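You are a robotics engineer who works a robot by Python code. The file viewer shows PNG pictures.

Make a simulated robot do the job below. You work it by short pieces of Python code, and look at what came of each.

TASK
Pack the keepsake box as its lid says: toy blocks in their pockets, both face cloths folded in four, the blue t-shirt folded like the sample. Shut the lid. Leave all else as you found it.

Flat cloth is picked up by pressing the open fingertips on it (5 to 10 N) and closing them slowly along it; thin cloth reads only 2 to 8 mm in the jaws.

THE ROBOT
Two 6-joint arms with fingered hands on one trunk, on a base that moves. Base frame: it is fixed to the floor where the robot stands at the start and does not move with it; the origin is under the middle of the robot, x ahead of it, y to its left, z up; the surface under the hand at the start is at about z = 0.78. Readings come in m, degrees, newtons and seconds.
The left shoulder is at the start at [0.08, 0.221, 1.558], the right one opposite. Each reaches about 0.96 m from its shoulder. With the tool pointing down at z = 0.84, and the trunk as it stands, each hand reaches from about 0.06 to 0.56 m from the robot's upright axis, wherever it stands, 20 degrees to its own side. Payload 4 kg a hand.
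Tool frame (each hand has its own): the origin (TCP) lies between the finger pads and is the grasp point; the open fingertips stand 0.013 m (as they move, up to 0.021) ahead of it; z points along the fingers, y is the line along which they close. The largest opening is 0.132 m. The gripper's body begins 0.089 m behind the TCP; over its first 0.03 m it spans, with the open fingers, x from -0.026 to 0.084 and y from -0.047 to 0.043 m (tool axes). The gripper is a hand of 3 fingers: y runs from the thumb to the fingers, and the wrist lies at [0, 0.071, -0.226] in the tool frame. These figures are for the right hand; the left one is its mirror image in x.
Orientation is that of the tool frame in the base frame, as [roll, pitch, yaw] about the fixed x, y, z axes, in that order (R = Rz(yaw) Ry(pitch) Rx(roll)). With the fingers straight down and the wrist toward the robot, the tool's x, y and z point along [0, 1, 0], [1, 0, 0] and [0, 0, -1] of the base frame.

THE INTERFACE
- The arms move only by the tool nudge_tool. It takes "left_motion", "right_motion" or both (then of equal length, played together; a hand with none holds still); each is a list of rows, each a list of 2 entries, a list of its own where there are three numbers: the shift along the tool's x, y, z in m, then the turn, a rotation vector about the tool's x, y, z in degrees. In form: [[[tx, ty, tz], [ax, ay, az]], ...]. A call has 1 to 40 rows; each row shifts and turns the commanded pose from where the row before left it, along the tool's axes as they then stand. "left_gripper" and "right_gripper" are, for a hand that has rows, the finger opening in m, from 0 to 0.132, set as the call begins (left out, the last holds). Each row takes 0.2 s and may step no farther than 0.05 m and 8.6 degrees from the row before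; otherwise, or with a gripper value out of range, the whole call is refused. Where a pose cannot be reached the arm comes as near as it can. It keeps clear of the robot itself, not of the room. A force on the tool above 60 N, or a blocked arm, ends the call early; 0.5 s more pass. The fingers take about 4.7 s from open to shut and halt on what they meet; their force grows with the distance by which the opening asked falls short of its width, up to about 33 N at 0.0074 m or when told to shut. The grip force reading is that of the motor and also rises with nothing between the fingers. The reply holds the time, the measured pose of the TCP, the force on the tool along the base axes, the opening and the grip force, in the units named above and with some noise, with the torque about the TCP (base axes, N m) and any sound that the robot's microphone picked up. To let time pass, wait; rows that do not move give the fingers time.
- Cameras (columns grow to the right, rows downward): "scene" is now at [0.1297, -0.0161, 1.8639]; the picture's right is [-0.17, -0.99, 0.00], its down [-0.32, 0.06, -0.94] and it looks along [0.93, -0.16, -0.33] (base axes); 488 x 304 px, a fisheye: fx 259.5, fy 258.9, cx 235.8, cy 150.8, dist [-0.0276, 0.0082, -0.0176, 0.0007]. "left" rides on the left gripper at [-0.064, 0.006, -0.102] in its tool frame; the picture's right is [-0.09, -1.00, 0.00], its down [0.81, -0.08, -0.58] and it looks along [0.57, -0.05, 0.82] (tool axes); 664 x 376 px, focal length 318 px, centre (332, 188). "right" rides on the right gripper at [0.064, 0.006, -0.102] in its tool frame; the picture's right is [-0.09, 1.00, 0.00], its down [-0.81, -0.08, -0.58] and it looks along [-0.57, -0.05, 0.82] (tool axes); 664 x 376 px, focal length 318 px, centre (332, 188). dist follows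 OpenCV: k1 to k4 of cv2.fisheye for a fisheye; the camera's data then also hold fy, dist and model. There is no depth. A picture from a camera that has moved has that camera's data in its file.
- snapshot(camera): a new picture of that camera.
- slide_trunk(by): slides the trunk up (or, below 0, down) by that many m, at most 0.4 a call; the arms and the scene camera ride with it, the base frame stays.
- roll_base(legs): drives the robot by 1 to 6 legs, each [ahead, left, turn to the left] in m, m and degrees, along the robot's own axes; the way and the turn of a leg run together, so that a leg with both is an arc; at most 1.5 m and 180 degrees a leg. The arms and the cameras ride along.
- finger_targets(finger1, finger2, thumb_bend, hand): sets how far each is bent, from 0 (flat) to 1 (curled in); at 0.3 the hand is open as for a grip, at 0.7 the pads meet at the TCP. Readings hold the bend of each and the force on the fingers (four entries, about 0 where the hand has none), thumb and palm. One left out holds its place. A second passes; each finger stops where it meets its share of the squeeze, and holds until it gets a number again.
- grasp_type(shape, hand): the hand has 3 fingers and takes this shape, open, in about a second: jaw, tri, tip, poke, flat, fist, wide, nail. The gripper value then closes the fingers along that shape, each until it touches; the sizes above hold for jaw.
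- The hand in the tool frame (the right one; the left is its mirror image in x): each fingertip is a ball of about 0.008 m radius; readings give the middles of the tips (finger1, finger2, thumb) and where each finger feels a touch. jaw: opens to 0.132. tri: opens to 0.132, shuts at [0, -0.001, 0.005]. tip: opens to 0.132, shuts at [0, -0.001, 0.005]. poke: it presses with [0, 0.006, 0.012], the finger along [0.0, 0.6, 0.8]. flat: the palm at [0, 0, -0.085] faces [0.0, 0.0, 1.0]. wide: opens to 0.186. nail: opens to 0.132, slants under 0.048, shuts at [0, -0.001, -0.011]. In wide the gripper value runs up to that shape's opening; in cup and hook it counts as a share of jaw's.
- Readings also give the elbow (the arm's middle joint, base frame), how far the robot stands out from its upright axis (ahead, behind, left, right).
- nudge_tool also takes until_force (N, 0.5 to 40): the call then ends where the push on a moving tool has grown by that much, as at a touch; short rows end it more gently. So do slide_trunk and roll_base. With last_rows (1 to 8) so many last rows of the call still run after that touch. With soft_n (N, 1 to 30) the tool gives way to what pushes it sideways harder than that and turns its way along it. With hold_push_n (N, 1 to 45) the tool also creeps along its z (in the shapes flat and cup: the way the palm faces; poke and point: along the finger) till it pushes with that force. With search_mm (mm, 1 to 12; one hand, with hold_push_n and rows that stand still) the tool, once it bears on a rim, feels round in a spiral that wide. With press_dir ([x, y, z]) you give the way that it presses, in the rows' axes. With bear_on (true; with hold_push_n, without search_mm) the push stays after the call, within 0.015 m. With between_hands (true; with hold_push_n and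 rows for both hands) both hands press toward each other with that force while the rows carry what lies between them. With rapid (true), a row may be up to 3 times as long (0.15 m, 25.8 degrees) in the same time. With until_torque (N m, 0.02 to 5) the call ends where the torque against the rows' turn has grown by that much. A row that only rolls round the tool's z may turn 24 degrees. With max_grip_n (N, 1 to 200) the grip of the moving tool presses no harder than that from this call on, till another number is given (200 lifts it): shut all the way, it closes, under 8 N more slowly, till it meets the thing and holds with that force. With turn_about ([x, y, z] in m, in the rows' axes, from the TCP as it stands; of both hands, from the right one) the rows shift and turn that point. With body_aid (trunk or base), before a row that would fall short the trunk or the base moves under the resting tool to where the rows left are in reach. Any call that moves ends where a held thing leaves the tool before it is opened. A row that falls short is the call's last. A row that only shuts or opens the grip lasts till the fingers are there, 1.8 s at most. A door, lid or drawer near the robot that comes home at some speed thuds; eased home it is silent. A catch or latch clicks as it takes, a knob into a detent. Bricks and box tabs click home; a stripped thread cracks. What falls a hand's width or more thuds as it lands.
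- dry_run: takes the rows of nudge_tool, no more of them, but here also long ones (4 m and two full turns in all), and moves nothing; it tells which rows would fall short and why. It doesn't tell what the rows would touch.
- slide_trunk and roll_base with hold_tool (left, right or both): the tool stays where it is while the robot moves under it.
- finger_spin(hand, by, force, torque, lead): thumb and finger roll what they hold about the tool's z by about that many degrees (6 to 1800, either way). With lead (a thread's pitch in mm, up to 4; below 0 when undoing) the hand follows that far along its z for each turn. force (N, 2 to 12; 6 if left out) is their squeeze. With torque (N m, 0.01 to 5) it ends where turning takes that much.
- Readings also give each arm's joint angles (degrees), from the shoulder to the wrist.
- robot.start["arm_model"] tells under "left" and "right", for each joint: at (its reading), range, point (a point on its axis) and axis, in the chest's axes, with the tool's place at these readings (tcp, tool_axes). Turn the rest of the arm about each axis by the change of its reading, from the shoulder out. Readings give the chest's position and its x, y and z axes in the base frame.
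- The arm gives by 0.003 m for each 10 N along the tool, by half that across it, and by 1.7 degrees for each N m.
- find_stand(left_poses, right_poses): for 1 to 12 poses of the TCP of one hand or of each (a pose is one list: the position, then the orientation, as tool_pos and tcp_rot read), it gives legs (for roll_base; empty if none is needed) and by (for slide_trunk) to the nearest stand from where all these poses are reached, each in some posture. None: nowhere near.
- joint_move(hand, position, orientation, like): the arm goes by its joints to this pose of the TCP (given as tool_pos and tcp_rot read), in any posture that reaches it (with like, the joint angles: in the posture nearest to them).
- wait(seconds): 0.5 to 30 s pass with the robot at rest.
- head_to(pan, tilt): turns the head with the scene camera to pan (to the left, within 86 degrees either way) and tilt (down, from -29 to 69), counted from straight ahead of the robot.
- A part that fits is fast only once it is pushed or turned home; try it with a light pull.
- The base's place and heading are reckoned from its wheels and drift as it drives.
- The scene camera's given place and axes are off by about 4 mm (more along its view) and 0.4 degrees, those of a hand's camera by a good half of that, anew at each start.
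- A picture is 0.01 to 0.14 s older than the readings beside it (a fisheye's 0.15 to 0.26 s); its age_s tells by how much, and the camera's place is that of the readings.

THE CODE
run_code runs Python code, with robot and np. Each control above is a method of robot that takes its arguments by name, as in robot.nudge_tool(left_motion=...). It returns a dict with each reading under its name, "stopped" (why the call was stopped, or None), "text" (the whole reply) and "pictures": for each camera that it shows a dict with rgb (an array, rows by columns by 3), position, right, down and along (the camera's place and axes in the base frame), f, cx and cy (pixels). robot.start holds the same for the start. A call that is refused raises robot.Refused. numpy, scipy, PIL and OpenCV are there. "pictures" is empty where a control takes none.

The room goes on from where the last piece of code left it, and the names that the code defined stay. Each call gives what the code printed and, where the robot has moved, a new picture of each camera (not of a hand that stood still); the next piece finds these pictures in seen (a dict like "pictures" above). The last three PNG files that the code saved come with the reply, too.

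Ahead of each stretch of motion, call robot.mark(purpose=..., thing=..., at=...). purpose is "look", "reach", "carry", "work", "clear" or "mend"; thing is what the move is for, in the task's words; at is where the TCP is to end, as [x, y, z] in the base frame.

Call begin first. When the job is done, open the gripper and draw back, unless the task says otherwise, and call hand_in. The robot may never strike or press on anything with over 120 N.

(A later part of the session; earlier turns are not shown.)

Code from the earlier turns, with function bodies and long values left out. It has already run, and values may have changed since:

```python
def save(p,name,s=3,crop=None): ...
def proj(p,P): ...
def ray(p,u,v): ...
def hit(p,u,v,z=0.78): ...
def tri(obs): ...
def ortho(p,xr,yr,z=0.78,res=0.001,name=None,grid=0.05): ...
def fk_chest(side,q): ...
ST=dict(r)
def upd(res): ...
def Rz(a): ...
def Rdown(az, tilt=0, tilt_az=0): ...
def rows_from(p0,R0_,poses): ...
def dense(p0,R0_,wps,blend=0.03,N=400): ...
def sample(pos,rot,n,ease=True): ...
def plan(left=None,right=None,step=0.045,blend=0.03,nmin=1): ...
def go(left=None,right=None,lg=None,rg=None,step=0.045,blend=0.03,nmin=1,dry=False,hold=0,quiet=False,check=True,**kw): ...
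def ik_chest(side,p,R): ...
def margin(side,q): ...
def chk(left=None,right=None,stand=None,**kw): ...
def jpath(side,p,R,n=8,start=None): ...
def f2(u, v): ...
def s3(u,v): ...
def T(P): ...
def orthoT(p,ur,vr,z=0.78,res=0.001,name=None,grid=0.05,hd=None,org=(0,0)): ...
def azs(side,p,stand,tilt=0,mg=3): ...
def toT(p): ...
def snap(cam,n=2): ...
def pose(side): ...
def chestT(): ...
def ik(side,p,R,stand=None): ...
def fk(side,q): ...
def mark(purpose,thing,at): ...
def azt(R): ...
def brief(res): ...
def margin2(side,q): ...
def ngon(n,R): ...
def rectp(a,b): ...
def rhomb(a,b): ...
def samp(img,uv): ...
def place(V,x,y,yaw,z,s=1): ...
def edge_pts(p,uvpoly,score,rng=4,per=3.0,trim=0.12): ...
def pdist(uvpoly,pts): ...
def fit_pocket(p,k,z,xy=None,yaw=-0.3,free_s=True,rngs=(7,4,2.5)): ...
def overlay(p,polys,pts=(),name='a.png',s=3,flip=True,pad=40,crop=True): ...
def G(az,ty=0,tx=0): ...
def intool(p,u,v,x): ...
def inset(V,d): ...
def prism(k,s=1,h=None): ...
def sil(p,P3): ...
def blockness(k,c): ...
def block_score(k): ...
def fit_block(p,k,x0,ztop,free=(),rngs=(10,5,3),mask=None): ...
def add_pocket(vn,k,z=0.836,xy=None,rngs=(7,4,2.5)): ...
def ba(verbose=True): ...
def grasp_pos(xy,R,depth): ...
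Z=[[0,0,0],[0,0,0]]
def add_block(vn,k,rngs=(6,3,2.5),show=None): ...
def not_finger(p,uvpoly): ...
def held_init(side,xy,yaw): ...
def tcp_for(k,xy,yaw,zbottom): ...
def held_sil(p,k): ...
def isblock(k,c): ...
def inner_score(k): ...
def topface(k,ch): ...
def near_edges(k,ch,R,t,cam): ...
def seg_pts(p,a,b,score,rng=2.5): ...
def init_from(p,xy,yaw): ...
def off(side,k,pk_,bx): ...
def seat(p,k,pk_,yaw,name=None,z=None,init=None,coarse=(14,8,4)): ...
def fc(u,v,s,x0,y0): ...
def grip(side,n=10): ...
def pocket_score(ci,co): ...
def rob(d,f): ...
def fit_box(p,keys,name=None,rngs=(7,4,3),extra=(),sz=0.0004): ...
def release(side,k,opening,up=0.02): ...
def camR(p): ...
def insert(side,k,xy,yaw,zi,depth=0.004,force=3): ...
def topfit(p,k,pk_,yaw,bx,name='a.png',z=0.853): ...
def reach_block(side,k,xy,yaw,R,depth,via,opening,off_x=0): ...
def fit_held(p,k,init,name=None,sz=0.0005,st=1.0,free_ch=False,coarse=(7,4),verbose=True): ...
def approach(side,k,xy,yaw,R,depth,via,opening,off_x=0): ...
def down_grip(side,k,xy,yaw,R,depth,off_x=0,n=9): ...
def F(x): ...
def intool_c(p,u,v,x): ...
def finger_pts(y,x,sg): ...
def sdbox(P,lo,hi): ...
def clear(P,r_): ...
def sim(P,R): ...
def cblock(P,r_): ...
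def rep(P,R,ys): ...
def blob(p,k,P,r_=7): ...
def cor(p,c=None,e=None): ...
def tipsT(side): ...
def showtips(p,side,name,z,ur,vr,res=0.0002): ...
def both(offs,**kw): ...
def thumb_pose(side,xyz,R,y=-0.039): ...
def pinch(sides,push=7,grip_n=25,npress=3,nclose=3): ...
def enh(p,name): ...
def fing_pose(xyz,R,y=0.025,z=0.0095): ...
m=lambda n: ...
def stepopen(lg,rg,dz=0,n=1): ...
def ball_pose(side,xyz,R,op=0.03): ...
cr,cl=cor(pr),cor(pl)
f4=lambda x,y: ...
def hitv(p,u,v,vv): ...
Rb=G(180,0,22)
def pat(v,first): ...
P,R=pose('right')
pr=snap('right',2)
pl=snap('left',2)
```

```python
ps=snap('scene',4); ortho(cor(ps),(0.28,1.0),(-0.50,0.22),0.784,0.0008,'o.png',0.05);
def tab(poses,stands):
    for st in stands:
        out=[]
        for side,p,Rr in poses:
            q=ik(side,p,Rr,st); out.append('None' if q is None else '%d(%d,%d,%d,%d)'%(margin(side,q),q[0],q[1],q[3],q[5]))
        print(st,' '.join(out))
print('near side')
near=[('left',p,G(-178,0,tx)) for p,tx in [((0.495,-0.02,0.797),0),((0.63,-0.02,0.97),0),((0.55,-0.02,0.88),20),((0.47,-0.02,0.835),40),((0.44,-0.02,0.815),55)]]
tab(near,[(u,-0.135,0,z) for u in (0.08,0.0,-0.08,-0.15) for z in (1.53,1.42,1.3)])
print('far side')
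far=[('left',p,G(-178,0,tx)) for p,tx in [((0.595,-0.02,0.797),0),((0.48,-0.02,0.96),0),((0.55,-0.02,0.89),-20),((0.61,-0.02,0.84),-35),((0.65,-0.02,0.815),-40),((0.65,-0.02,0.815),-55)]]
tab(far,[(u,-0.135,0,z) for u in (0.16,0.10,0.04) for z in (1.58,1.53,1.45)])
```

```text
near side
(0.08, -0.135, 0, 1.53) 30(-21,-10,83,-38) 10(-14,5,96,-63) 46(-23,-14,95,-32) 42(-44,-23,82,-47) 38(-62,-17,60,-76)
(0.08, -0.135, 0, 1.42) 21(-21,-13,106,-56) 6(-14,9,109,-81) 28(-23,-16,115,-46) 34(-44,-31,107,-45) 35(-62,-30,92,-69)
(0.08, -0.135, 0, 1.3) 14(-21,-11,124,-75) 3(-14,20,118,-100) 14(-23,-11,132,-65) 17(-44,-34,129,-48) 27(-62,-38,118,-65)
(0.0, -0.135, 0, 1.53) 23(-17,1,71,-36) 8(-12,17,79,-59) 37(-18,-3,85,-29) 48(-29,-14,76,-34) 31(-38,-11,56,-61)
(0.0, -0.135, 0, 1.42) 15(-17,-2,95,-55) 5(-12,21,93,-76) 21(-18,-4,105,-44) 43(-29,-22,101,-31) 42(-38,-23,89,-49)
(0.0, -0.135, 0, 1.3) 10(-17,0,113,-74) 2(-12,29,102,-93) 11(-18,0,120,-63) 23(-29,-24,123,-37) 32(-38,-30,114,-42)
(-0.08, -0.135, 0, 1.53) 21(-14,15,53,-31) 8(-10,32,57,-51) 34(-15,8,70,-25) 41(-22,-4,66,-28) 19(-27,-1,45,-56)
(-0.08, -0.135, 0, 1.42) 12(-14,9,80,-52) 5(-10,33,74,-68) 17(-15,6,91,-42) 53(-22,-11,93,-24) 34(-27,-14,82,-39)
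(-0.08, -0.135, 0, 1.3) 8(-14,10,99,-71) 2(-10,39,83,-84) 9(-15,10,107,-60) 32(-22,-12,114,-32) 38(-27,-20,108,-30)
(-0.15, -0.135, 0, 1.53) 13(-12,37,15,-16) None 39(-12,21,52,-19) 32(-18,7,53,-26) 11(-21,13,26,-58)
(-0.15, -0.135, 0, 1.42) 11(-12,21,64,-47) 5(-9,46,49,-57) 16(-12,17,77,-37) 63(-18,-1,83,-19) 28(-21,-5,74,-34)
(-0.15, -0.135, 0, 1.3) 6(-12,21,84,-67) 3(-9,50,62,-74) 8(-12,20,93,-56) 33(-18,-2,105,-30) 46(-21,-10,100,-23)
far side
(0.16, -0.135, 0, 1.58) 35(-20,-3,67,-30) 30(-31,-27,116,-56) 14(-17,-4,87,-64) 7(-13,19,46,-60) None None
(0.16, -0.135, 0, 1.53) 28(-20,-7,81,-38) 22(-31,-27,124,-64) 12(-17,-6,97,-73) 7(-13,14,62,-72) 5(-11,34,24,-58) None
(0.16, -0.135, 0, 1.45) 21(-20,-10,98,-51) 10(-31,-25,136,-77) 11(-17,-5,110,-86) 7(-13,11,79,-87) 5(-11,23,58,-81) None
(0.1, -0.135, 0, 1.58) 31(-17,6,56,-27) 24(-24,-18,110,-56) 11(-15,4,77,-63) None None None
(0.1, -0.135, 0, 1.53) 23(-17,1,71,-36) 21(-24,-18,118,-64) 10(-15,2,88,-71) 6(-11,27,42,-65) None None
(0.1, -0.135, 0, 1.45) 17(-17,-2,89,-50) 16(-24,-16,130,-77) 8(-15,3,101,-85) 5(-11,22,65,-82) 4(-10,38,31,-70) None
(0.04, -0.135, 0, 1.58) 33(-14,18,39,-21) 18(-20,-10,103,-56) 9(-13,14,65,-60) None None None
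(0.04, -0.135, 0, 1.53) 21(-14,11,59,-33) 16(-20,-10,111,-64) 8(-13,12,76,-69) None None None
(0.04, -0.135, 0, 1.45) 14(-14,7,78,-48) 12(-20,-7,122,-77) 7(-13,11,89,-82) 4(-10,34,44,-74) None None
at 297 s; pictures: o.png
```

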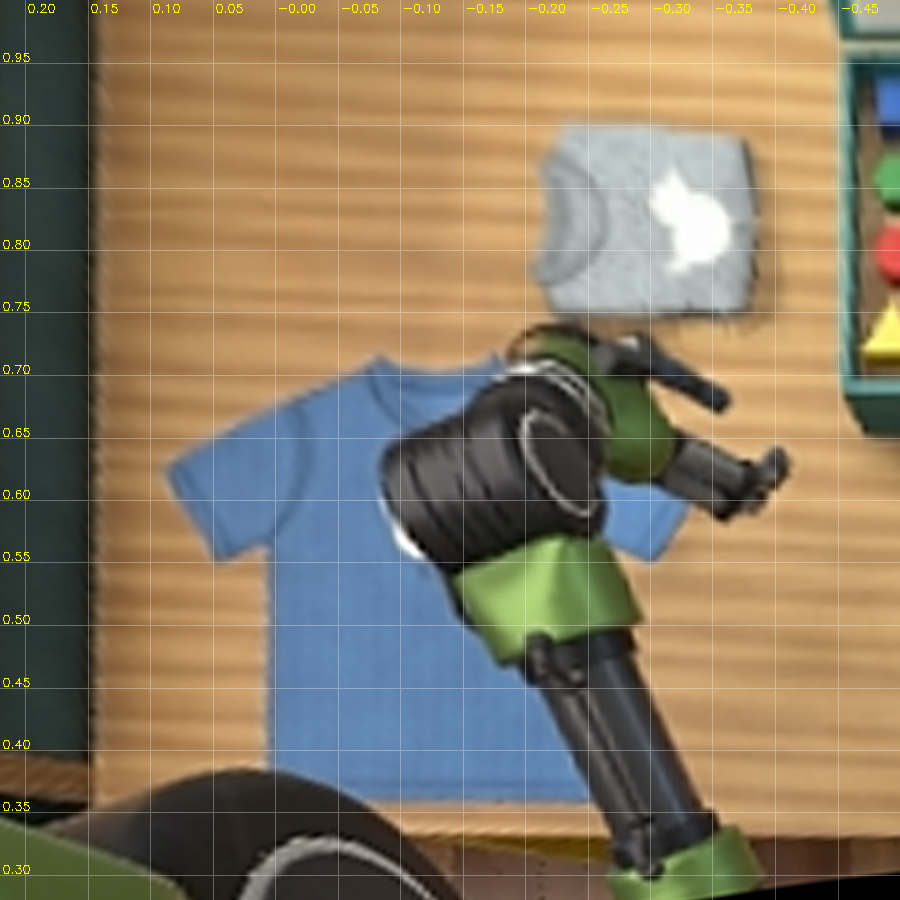

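```python
c0=np.array([0.5375,-0.13])
outline=np.array([(0.36,0.005),(0.562,0.005),(0.55,0.043),(0.623,0.088),(0.677,-0.005),(0.715,-0.083),(0.715,-0.177),(0.677,-0.255),(0.62,-0.351),(0.549,-0.305),(0.562,-0.265),(0.36,-0.265)])
from scipy.interpolate import PchipInterpolator as PC
cen=PC([0,28,52,90],np.array([c0,(0.53,-0.118),(0.524,-0.105),(0.57,-0.12)]))
def shirtT(phi,pts): return Rz(phi).apply(np.c_[np.atleast_2d(pts)-c0,np.zeros(len(np.atleast_2d(pts)))])[:,:2]+cen(phi)
def segd(p,poly):
    d=[]
    for a,b in zip(poly,np.roll(poly,-1,0)):
        t=np.clip((p-a)@(b-a)/((b-a)@(b-a)),0,1); d.append(np.linalg.norm(a+t*(b-a)-p))
    return min(d)
samp=np.array([(0.745,-0.22),(0.77,-0.205),(0.9,-0.22),(0.9,-0.385),(0.745,-0.385)])
cL=np.array([0.6375,-0.035]); cR=np.array([0.4325,-0.22])
st=(0.06,-0.135,0,1.53)
for phi in range(0,91,10):
    o=shirtT(phi,outline); a=shirtT(phi,cL)[0]; b=shirtT(phi,cR)[0]
    qa=ik('left',(*a,0.797),G(-175+phi),st); qb=ik('right',(*b,0.797),G(88+phi),st)
    print(phi,'umin %.3f vmax %.3f sample %.3f'%(o[:,0].min(),o[:,1].max(),min(min(segd(p,samp) for p in o),min(segd(p,o) for p in samp))),a.round(3),b.round(3),None if qa is None else (int(margin('left',qa)),qa.round(0).tolist()),None if qb is None else (int(margin('right',qb)),qb.round(0).tolist()))
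```

```text
0 umin 0.360 vmax 0.088 sample 0.046 [ 0.638 -0.035] [ 0.432 -0.22 ] (30, [-16.0, 17.0, 0.0, 51.0, -25.0, -33.0, -142.0]) (16, [-34.0, 1.0, 0.0, 72.0, -31.0, -98.0, -51.0])
10 umin 0.337 vmax 0.103 sample 0.048 [ 0.617 -0.015] [ 0.447 -0.233] (42, [-16.0, 13.0, 0.0, 57.0, -32.0, -39.0, -129.0]) (22, [-32.0, 0.0, 0.0, 73.0, -36.0, -92.0, -61.0])
20 umin 0.319 vmax 0.112 sample 0.044 [0.594 0.002] [ 0.464 -0.242] (53, [-16.0, 9.0, 0.0, 62.0, -36.0, -45.0, -119.0]) (29, [-30.0, 0.0, 0.0, 73.0, -39.0, -85.0, -70.0])
30 umin 0.308 vmax 0.115 sample 0.033 [0.569 0.015] [ 0.484 -0.247] (62, [-16.0, 6.0, 0.0, 66.0, -39.0, -52.0, -109.0]) (37, [-28.0, 0.0, 0.0, 73.0, -41.0, -78.0, -79.0])
40 umin 0.303 vmax 0.112 sample 0.014 [0.542 0.027] [ 0.504 -0.246] (55, [-17.0, 3.0, 0.0, 70.0, -41.0, -59.0, -101.0]) (44, [-27.0, 1.0, 0.0, 72.0, -42.0, -70.0, -87.0])
50 umin 0.307 vmax 0.100 sample 0.030 [0.516 0.032] [ 0.526 -0.243] (48, [-18.0, 0.0, 0.0, 73.0, -42.0, -67.0, -92.0]) (52, [-25.0, 3.0, 0.0, 70.0, -42.0, -63.0, -96.0])
60 umin 0.321 vmax 0.078 sample 0.059 [0.494 0.029] [ 0.552 -0.241] (40, [-20.0, -1.0, 0.0, 74.0, -42.0, -75.0, -83.0]) (60, [-23.0, 5.0, 0.0, 67.0, -40.0, -55.0, -106.0])
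70 umin 0.348 vmax 0.075 sample 0.075 [0.481 0.019] [ 0.584 -0.237] (32, [-22.0, -0.0, 0.0, 74.0, -40.0, -82.0, -74.0]) (54, [-21.0, 9.0, 0.0, 62.0, -37.0, -46.0, -117.0])
80 umin 0.351 vmax 0.071 sample 0.075 [0.474 0.003] [ 0.621 -0.231] (25, [-25.0, 2.0, 0.0, 71.0, -37.0, -89.0, -64.0]) (42, [-18.0, 15.0, 0.0, 55.0, -32.0, -38.0, -130.0])
90 umin 0.352 vmax 0.057 sample 0.040 [ 0.475 -0.02 ] [ 0.66  -0.225] (19, [-27.0, 5.0, 0.0, 67.0, -33.0, -95.0, -54.0]) (27, [-16.0, 22.0, 0.0, 43.0, -24.0, -29.0, -144.0])
at 297 s; pictures: none, as the robot has not moved
```

```python
print(chestT()[0], ST['robot x, y, heading'] if 'robot x, y, heading' in ST else [k for k in ST])
mark('reach','blue t-shirt',[cR[0],cR[1],0.80])
res=upd(robot.slide_trunk(by=0.11,hold_tool='left')); brief(res)
c,C=chestT(); dlt=np.array([0.06-c[0],-0.135-c[1],0]); print(dlt)
Lp=[(np.array([cL[0],cL[1],0.93])-dlt,G(-175))]
Rp=[(np.array([cR[0],cR[1],0.92])-dlt,G(100,-5))]
chk(Lp,Rp); go(Lp,Rp,dry=True);
```

```text
[ 0.1376705  -0.68181732  1.4215    ] [0.3448, -0.6074, 19.0]
t=299.1 stopped=None chest [ 0.138 -0.682  1.531]
 L pos [ 0.5906 -0.4192  0.9195] az,tilt (-145.9, 27.9) F [ 0.6 -0.4  1.3] open 0.0405 grip 0.0 q [19.2, -16.3, 0.0, 105.9, 15.4, -44.3, -161.6]
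 R pos [ 0.7894 -0.675   1.0391] az,tilt (174.8, 8.3) F [ 0.5 -1.1 -0.7] open 0.0201 grip 0.0 q [-26.5, 23.6, 0.0, 81.2, -26.0, -63.4, -145.1]
[-0.07792362  0.54669111  0.        ]
left margins [13, 15, 18, 19, 20, 20, 20, 19, 19, 18, 17] end [ -16.   11.    0.   83.  -16.  -57. -154.]
right margins [31, 39, 41, 36, 31, 26, 21, 16, 12, 9, 7] end [ -37.   -7.    0.  102.  -39. -107.  -69.]
11 rows: every row is in reach
left fingertips at the last pose, as now bent (base frame): [[0.831, -0.326, 0.925], [0.841, -0.348, 0.925], [0.89, -0.314, 0.927]]
right fingertips at the last pose, as now bent (base frame): [[0.708, -0.555, 0.915], [0.729, -0.545, 0.917], [0.736, -0.583, 0.917]]
at 299 s; pictures: scene, right
```

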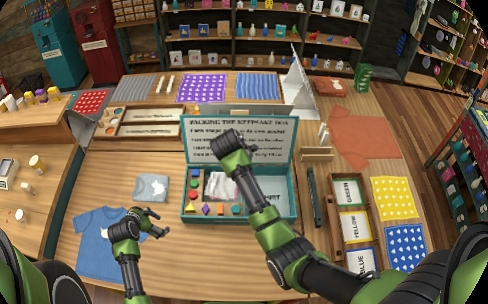

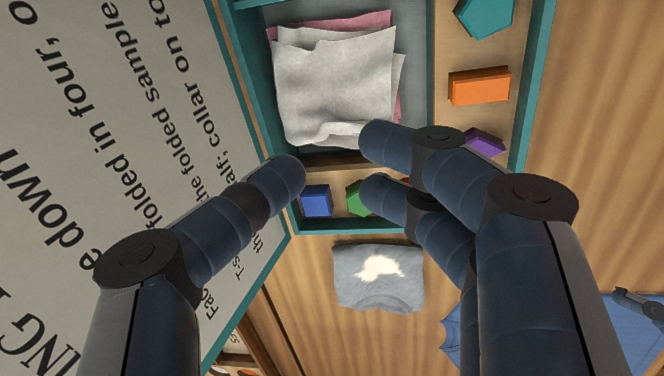

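```python
go(Lp,Rp,rg=0.042,step=0.045)
c,C=chestT(); d=Rz(-0.5).apply([0.06-c[0],-0.135-c[1],0])
res=upd(robot.roll_base(legs=[[float(d[0]),float(d[1]),0.0]])); brief(res); print(ST['robot x, y, heading'])
ps=snap('scene',4); save(ps,'s.png',3); ortho(cor(ps),(0.28,1.0),(-0.55,0.22),0.784,0.0008,'o.png',0.05);
pr=snap('right',2); pl=snap('left',2)
```

```text
t=302.6 stopped=None chest [ 0.138 -0.683  1.531]
 L pos [ 0.7149 -0.5828  0.9304] az,tilt (-175.2, 0.1) F [ 0.8 -0.3  0.2] open 0.0405 grip 0.1 q [-16.6, 9.9, 0.0, 84.5, -16.1, -57.2, -154.4]
 R pos [ 0.51   -0.768   0.9202] az,tilt (100.1, 4.8) F [ 1.1 -0.6  0.8] open 0.0412 grip 0.0 q [-37.7, -7.8, 0.0, 102.6, -39.3, -107.8, -68.6]
t=306.1 stopped=None chest [ 0.068 -0.156  1.531]
 L pos [ 0.645  -0.0552  0.9304] az,tilt (-175.2, 0.1) F [ 0.4 -0.   0.2] open 0.0405 grip 0.0 q [-16.6, 10.0, 0.0, 84.5, -16.1, -57.2, -154.4]
 R pos [ 0.4398 -0.2402  0.9198] az,tilt (100.1, 4.8) F [ 0.1 -0.3 -0.3] open 0.0414 grip 0.0 q [-37.7, -7.8, 0.0, 102.5, -39.3, -107.8, -68.6]
[0.1083, -0.1252, 18.7]
at 306 s; pictures: scene, right, left, s.png, o.png
```

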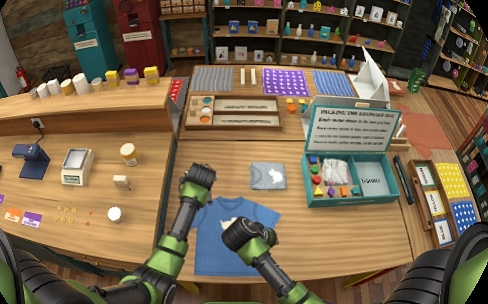

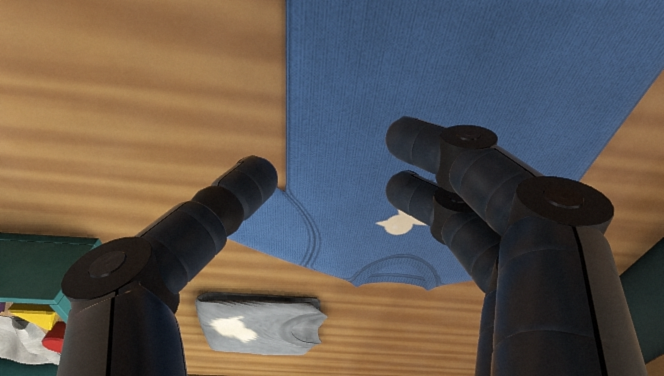

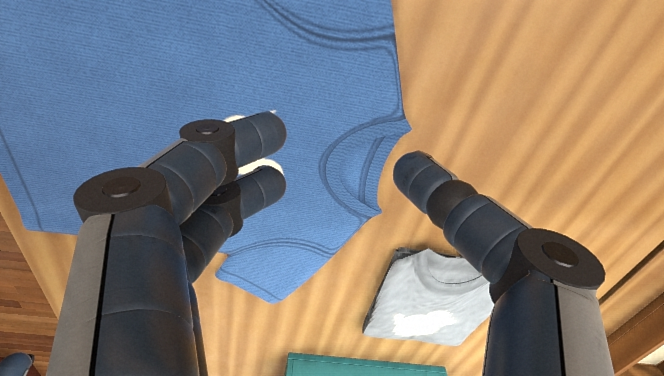

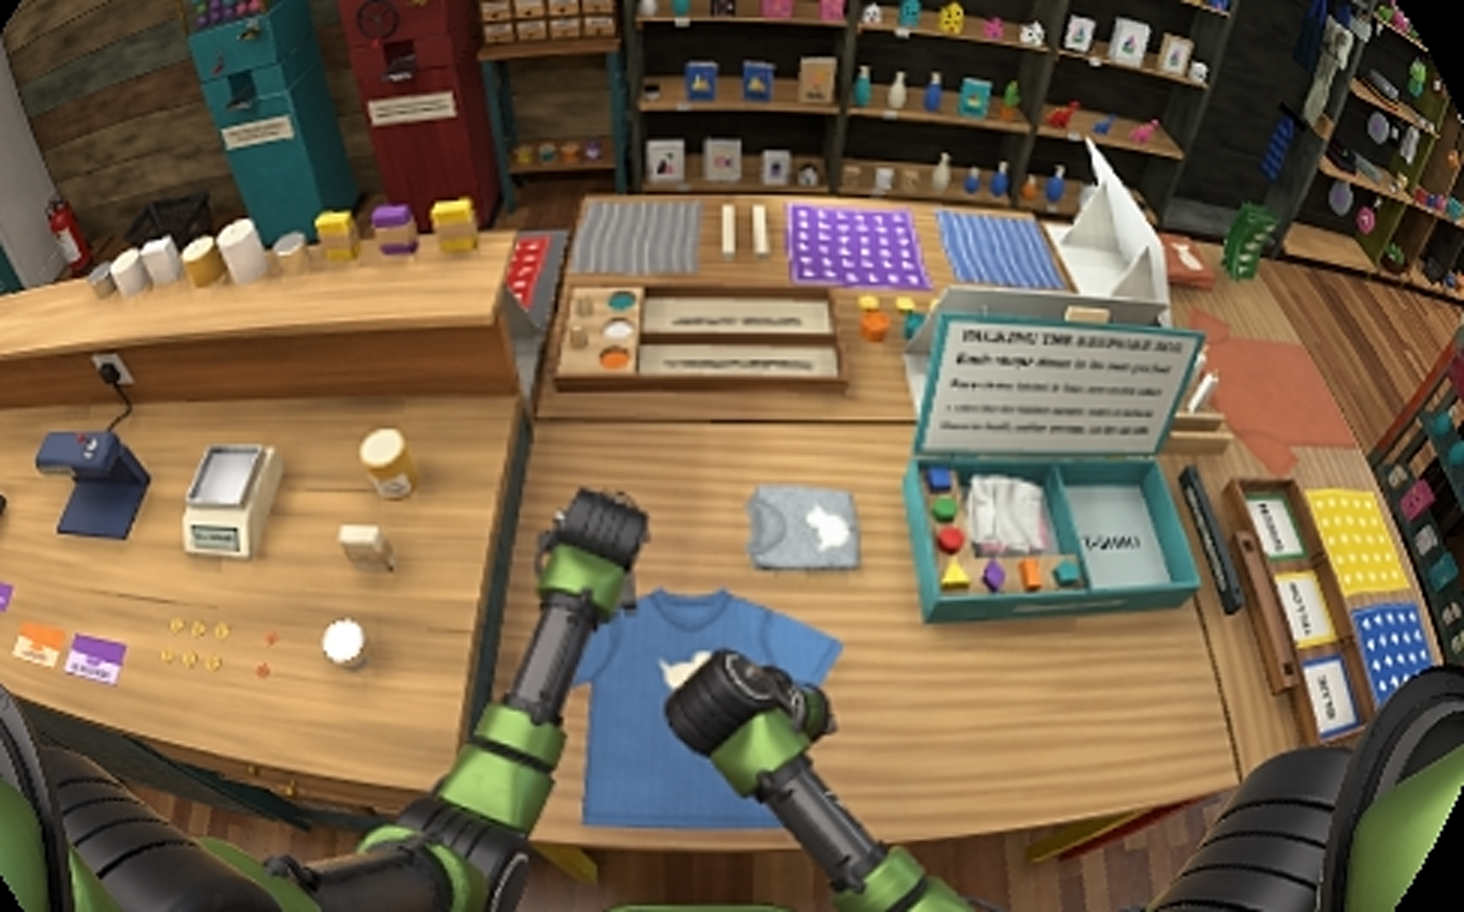

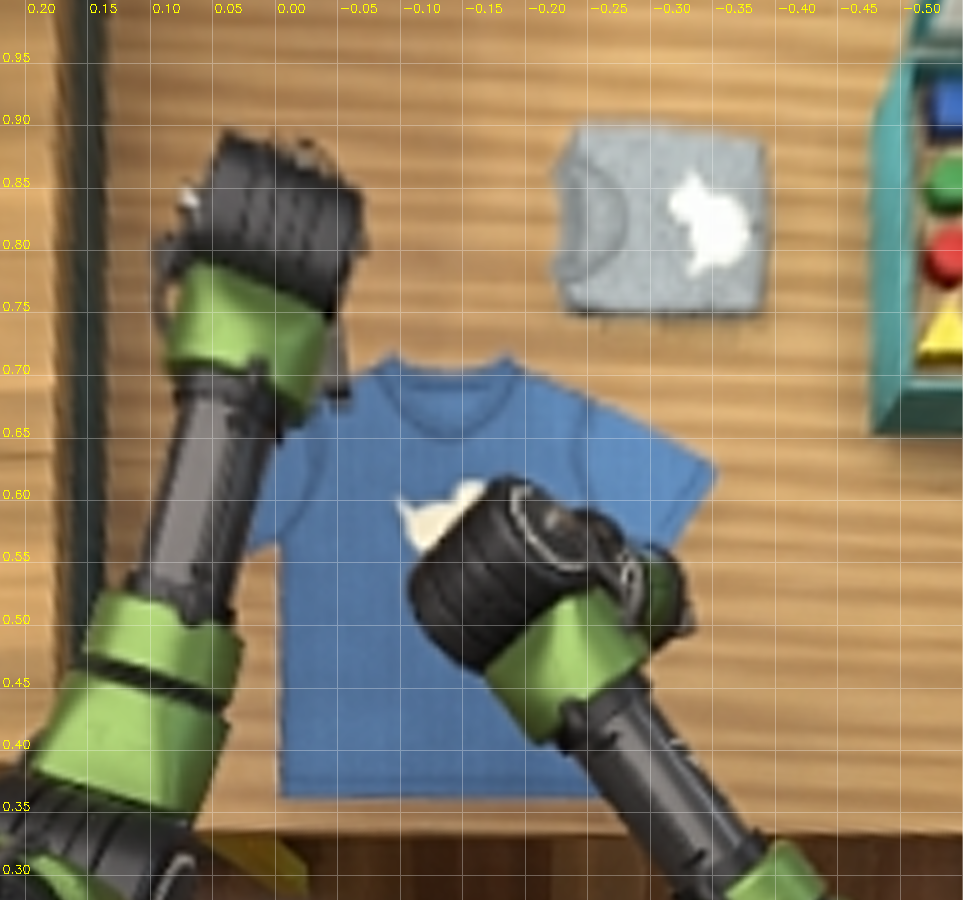

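```python
cr,cl=cor(pr),cor(pl)
for n,a,b in [('collarL',(428,290),(410,130)),('collarR',(354,286),(381,213)),('sleeveRtip',(228,238),(277,303)),('armpitR',(286,190),(229,256))]:
    p,e=tri([(cr,*a),(cl,*b)]); print(n,p.round(4),round(e[0],4))
print('hemR',hit(cl,27,230,0.785))
ortho(cl,(0.33,0.92),(-0.42,0.12),0.785,0.0006,'o.png',0.05); ortho(cr,(0.33,0.92),(-0.42,0.12),0.785,0.0006,'o2.png',0.05);
save(pr['rgb'][::-1,::-1],'r.png',7,(325,10,480,95))
```

```text
collarL [ 0.7158 -0.0917  0.785 ] 0.0004
collarR [ 0.7171 -0.1866  0.7831] 0.001
sleeveRtip [ 0.6237 -0.3312  0.7983] 0.0016
armpitR [ 0.5637 -0.273   0.7861] 0.001
hemR [ 0.35447723 -0.27320103  0.785     ]
at 306 s; pictures: o.png, o2.png, r.png
```

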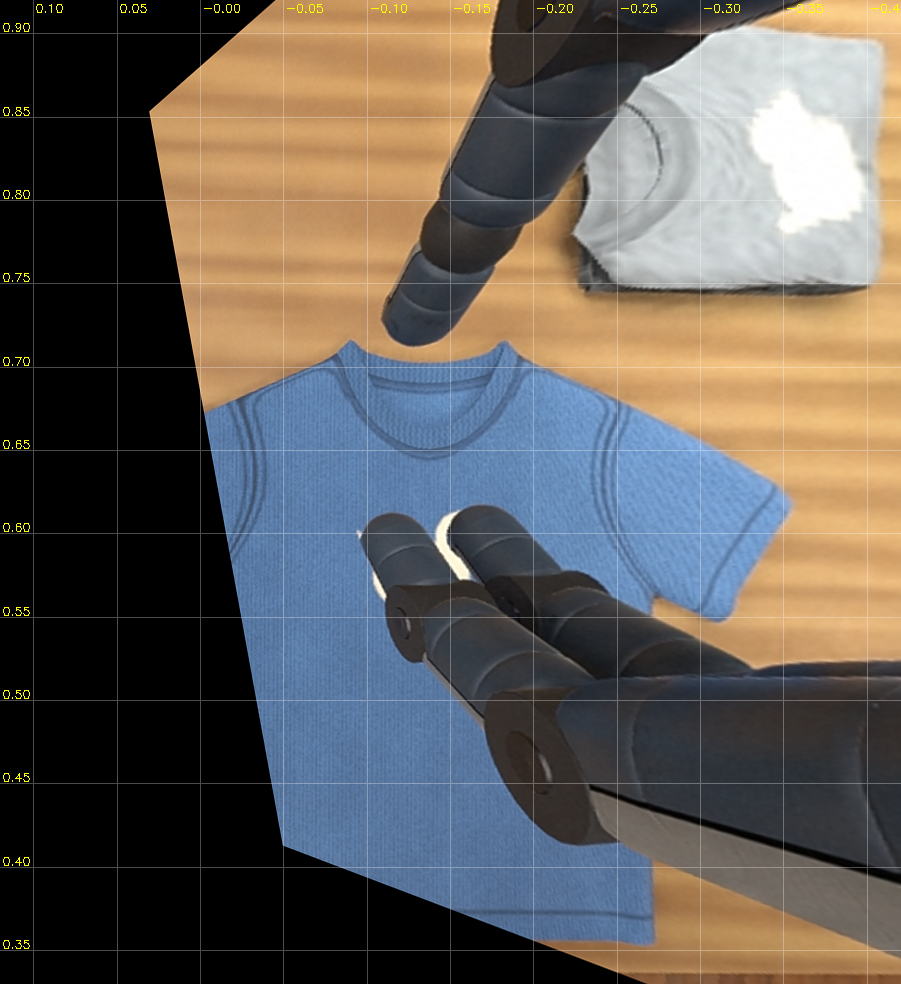

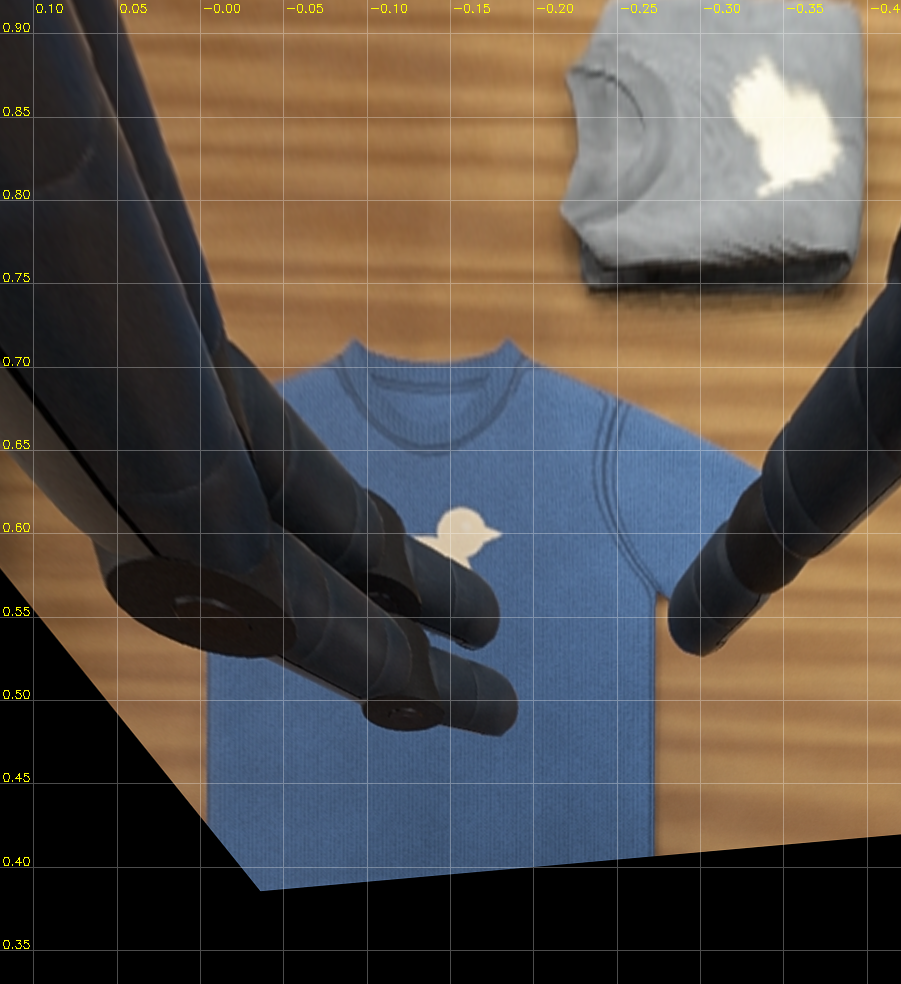

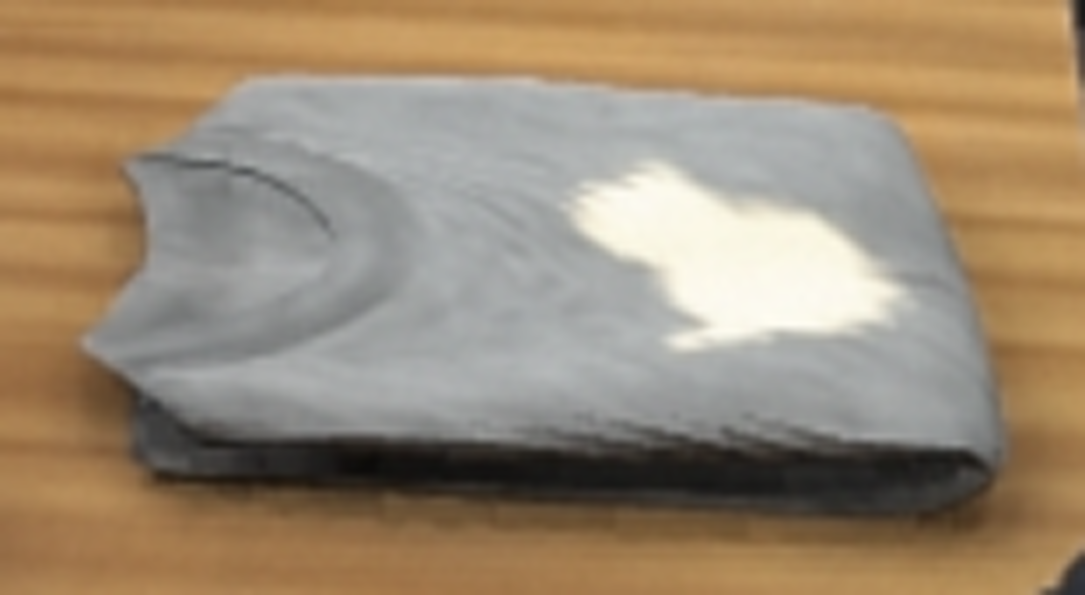

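```python
c0=np.array([0.5365,-0.1385]); outline=outline+[0,-0.0085]; samp=samp+[0,-0.01]
cen=PC([0,25,45,90],np.array([c0,(0.528,-0.124),(0.521,-0.112),(0.57,-0.135)]))
cL=c0+[0.10,0.095]; cR=c0+[-0.105,-0.09]
for phi in range(0,91,10):
    o=shirtT(phi,outline); print(phi,'umin %.3f vmax %.3f sample %.3f'%(o[:,0].min(),o[:,1].max(),min(min(segd(p,samp) for p in o),min(segd(p,o) for p in samp))))
mark('reach','blue t-shirt',[cR[0],cR[1],0.797])
go([(np.array([*cL,0.83]),G(-175)),(np.array([*cL,0.802]),G(-175))],[(np.array([*cR,0.84]),G(90)),(np.array([*cR,0.802]),G(88))],step=0.03,blend=0.01)
def rotrows(ph):
    m={}
    for side,c,az in (('left',cL,-175),('right',cR,88)):
        P,R=pose(side); m[side+'_motion']=rows_from(P,R,[(np.array([*shirtT(f,c)[0],P[2]]),G(az+f)) for f in ph])
    return m
print(robot.dry_run(**rotrows(np.arange(3.75,90.1,3.75)))['text'])
```

```text
0 umin 0.360 vmax 0.079 sample 0.046
10 umin 0.336 vmax 0.097 sample 0.049
20 umin 0.318 vmax 0.107 sample 0.046
30 umin 0.306 vmax 0.112 sample 0.036
40 umin 0.300 vmax 0.109 sample 0.017
50 umin 0.305 vmax 0.094 sample 0.034
60 umin 0.322 vmax 0.070 sample 0.061
70 umin 0.349 vmax 0.066 sample 0.076
80 umin 0.352 vmax 0.060 sample 0.074
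90 umin 0.352 vmax 0.043 sample 0.040
t=308.3 stopped=None chest [ 0.067 -0.153  1.531]
 L pos [ 0.636  -0.042   0.8019] az,tilt (-175.1, 0.1) F [-0.1 -0.1 -0.1] open 0.0405 grip 0.1 q [-15.5, 13.4, 0.0, 57.7, -22.8, -34.8, -145.1]
 R pos [ 0.431  -0.2272  0.8026] az,tilt (87.9, 0.2) F [ 0.3 -0.5 -0.6] open 0.0414 grip 0.0 q [-37.1, 0.4, 0.0, 74.1, -30.5, -100.9, -49.4]
every row is in reach
left fingertips at the last pose, as now bent (base frame): [[0.462, 0.086, 0.796], [0.484, 0.096, 0.796], [0.45, 0.145, 0.798]]
right fingertips at the last pose, as now bent (base frame): [[0.678, -0.037, 0.798], [0.671, -0.014, 0.798], [0.731, -0.009, 0.8]]
at 308 s; pictures: scene, right, left
```

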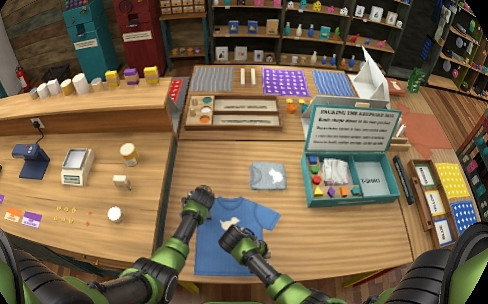

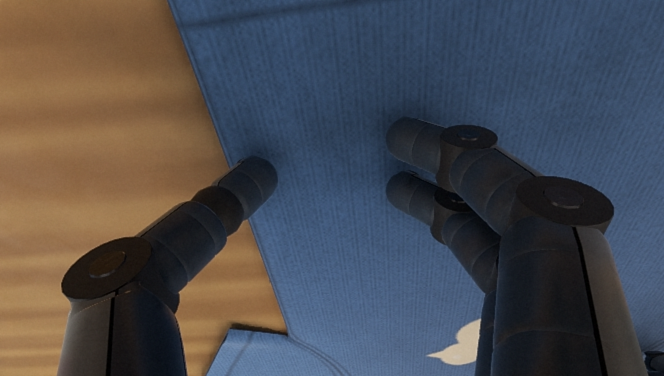

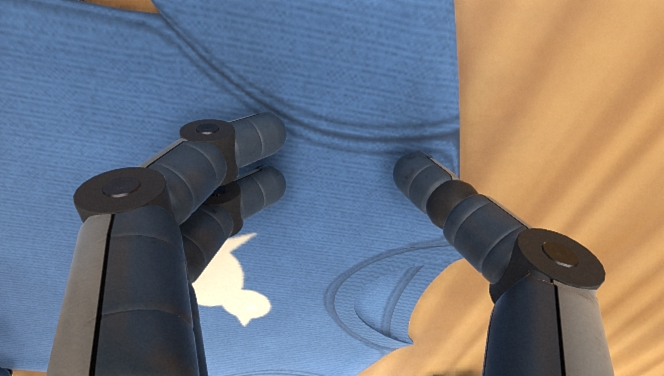

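```python
mark('work','blue t-shirt',[*shirtT(90,cR)[0],0.797])
brief(upd(robot.nudge_tool(left_motion=[Z]*5,right_motion=[Z]*5,hold_push_n=4)))
brief(upd(robot.nudge_tool(**rotrows([1.5,4.5,8,12,16,20,24,27.5,30]),hold_push_n=4)))
ps=snap('scene',3); ortho(cor(ps),(0.28,0.95),(-0.50,0.2),0.784,0.0008,'o.png',0.05);
```

```text
t=309.7 stopped=None chest [ 0.067 -0.153  1.531]
 L pos [ 0.6358 -0.0418  0.7964] az,tilt (-175.2, 0.1) F [-0.7 -0.5  4.8] open 0.0407 grip 0.2 q [-15.5, 14.0, 0.0, 55.8, -23.5, -33.6, -144.3]
 R pos [ 0.4311 -0.2269  0.7968] az,tilt (87.9, 0.2) F [ 1.3 -0.5  0.5] open 0.0414 grip 0.0 q [-37.1, 0.9, 0.0, 72.4, -30.4, -99.9, -48.8]
t=312.3 stopped=None chest [ 0.066 -0.153  1.531]
 L pos [0.566  0.0102 0.7961] az,tilt (-144.6, 0.4) F [ 0.5 -0.7  3.2] open 0.0426 grip 0.0 q [-15.1, 3.4, 0.0, 69.5, -38.7, -51.7, -110.7]
 R pos [ 0.481  -0.2506  0.7956] az,tilt (118.1, 0.4) F [-0.5  0.5  4.1] open 0.0420 grip 0.0 q [-31.3, -0.2, 0.0, 73.7, -40.5, -79.2, -76.7]
at 312 s; pictures: scene, right, left, o.png
```

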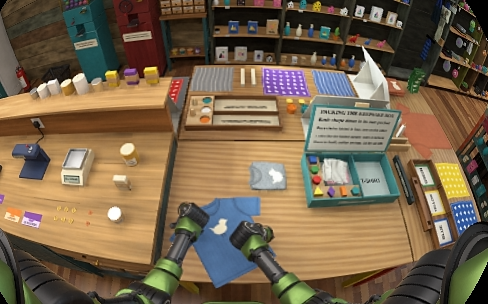

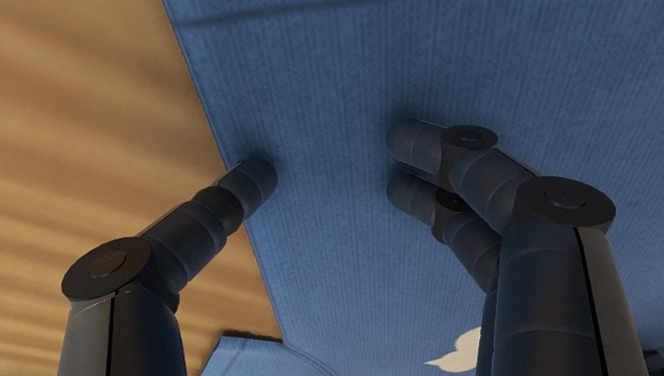

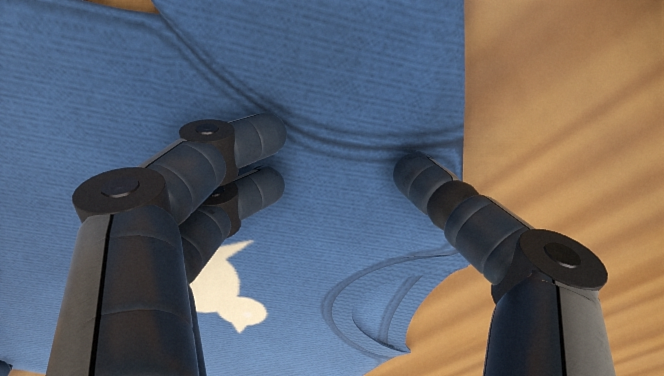

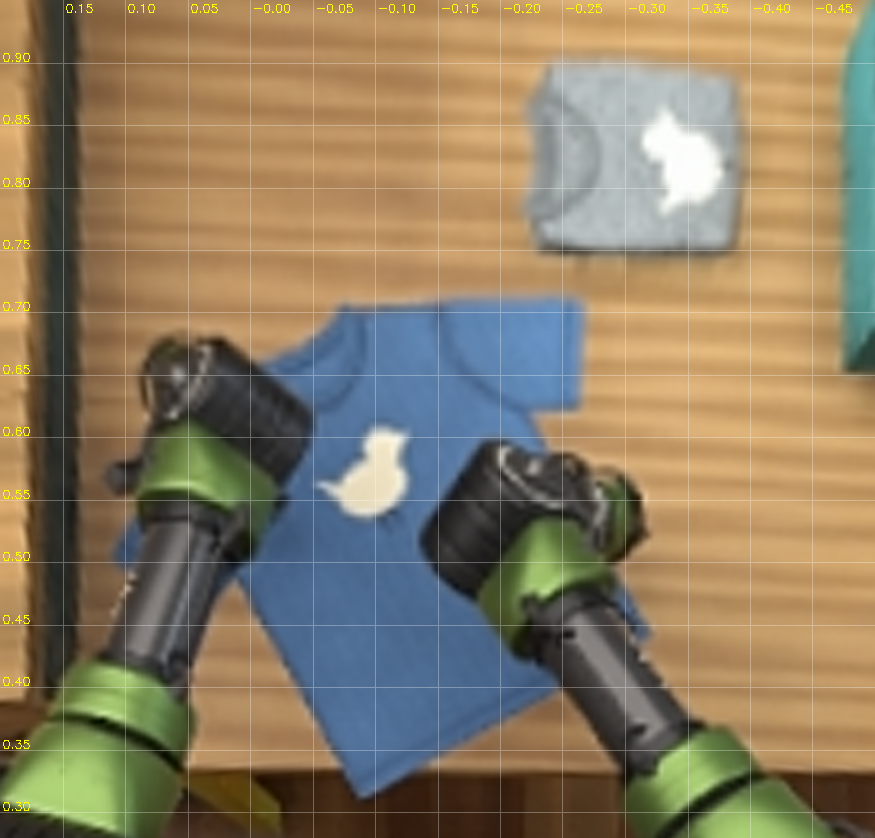

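```python
brief(upd(robot.nudge_tool(**rotrows([32,35.5,39.5,43.5,47.5,51.5,55.5,59.5,63.5,67.5,71.5,75.5,79.5,83,86,88.5,90]),hold_push_n=4)))
ps=snap('scene',3); ortho(cor(ps),(0.28,0.95),(-0.50,0.2),0.784,0.0008,'o.png',0.05);
```

```text
t=316.3 stopped=None chest [ 0.066 -0.153  1.531]
 L pos [ 0.4743 -0.0333  0.7963] az,tilt (-85.2, 0.3) F [0.4 1.1 4.3] open 0.0429 grip 0.0 q [-27.4, 3.5, 0.0, 69.3, -33.5, -95.7, -54.3]
 R pos [ 0.6593 -0.2402  0.7961] az,tilt (178.1, 0.3) F [-0.3 -1.4  4.9] open 0.0416 grip 0.1 q [-17.1, 20.0, 0.0, 46.8, -24.7, -30.9, -143.7]
at 316 s; pictures: scene, right, left, o.png
```

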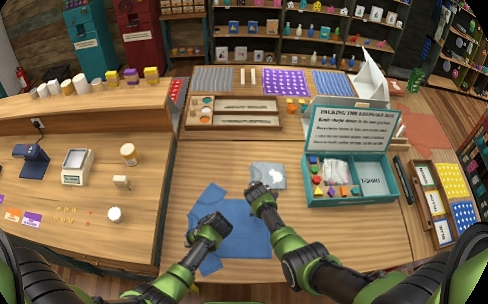

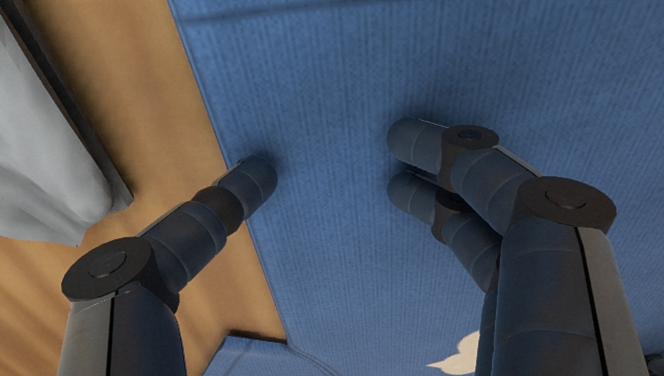

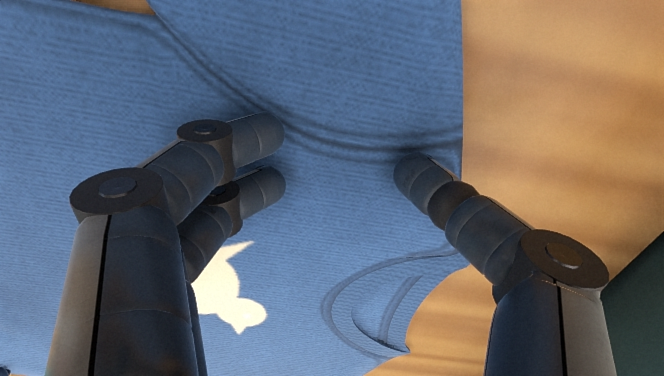

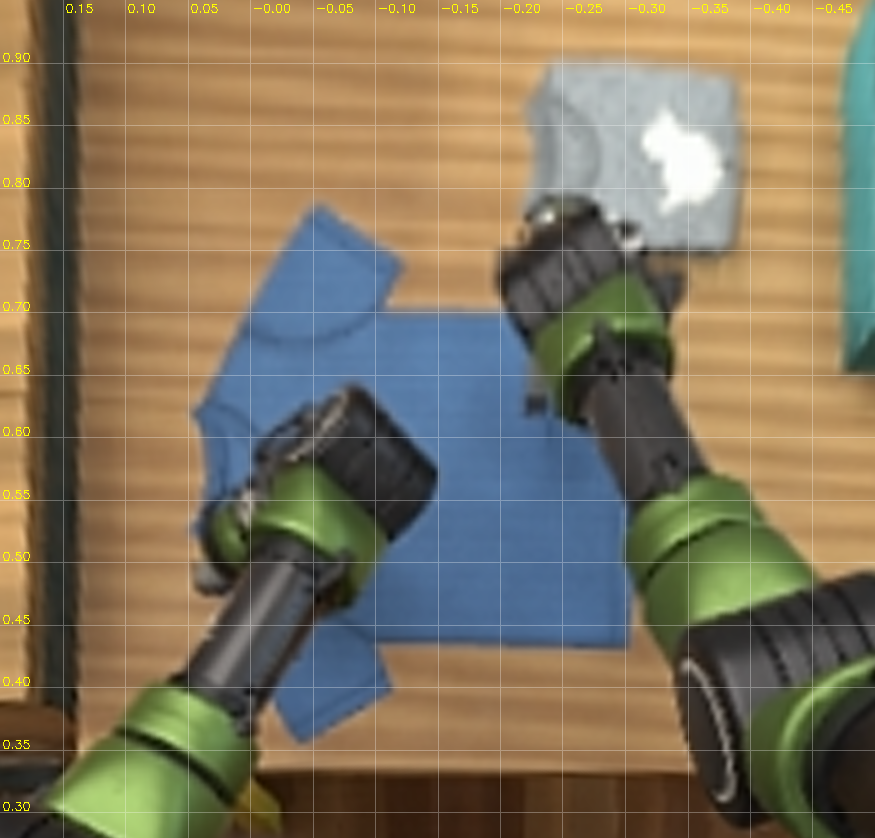

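```python
PL,RL=pose('left'); PR,RR=pose('right')
pLn=np.array([0.494,-0.028,0.80]); pRn=np.array([0.490,-0.258,0.80])
mark('reach','blue t-shirt',pRn)
go([(PL+[0,0,0.025],RL),(pLn+[0,0,0.04],G(-140)),(pLn+[0,0,0.035],G(-177))],[(PR+[0,0,0.025],RR),((PR+pRn)/2+[0,0,0.04],G(178)),(pRn+[0,0,0.035],G(177))],step=0.035,blend=0.015)
pr=snap('right',2); pl=snap('left',2)
ps=snap('scene',3); ortho(cor(ps),(0.30,0.85),(-0.40,0.15),0.784,0.0006,'o.png',0.05);
ortho(cor(pl),(0.30,0.85),(-0.40,0.15),0.785,0.0006,'a.png',0.05); ortho(cor(pr),(0.30,0.85),(-0.40,0.15),0.785,0.0006,'b.png',0.05);
```

```text
t=320.1 stopped=None chest [ 0.066 -0.153  1.531]
 L pos [ 0.4945 -0.0286  0.8329] az,tilt (-176.9, 0.3) F [ 0.3  0.3 -0.4] open 0.0435 grip 0.0 q [-20.1, -10.8, 0.0, 90.9, -21.3, -44.5, -146.5]
 R pos [ 0.4905 -0.2577  0.8329] az,tilt (177.0, 0.3) F [ 0.7 -0.5  0.2] open 0.0420 grip 0.0 q [-23.6, -10.7, 0.0, 90.6, -24.2, -45.4, -141.5]
at 320 s; pictures: scene, right, left, o.png, a.png, b.png
```

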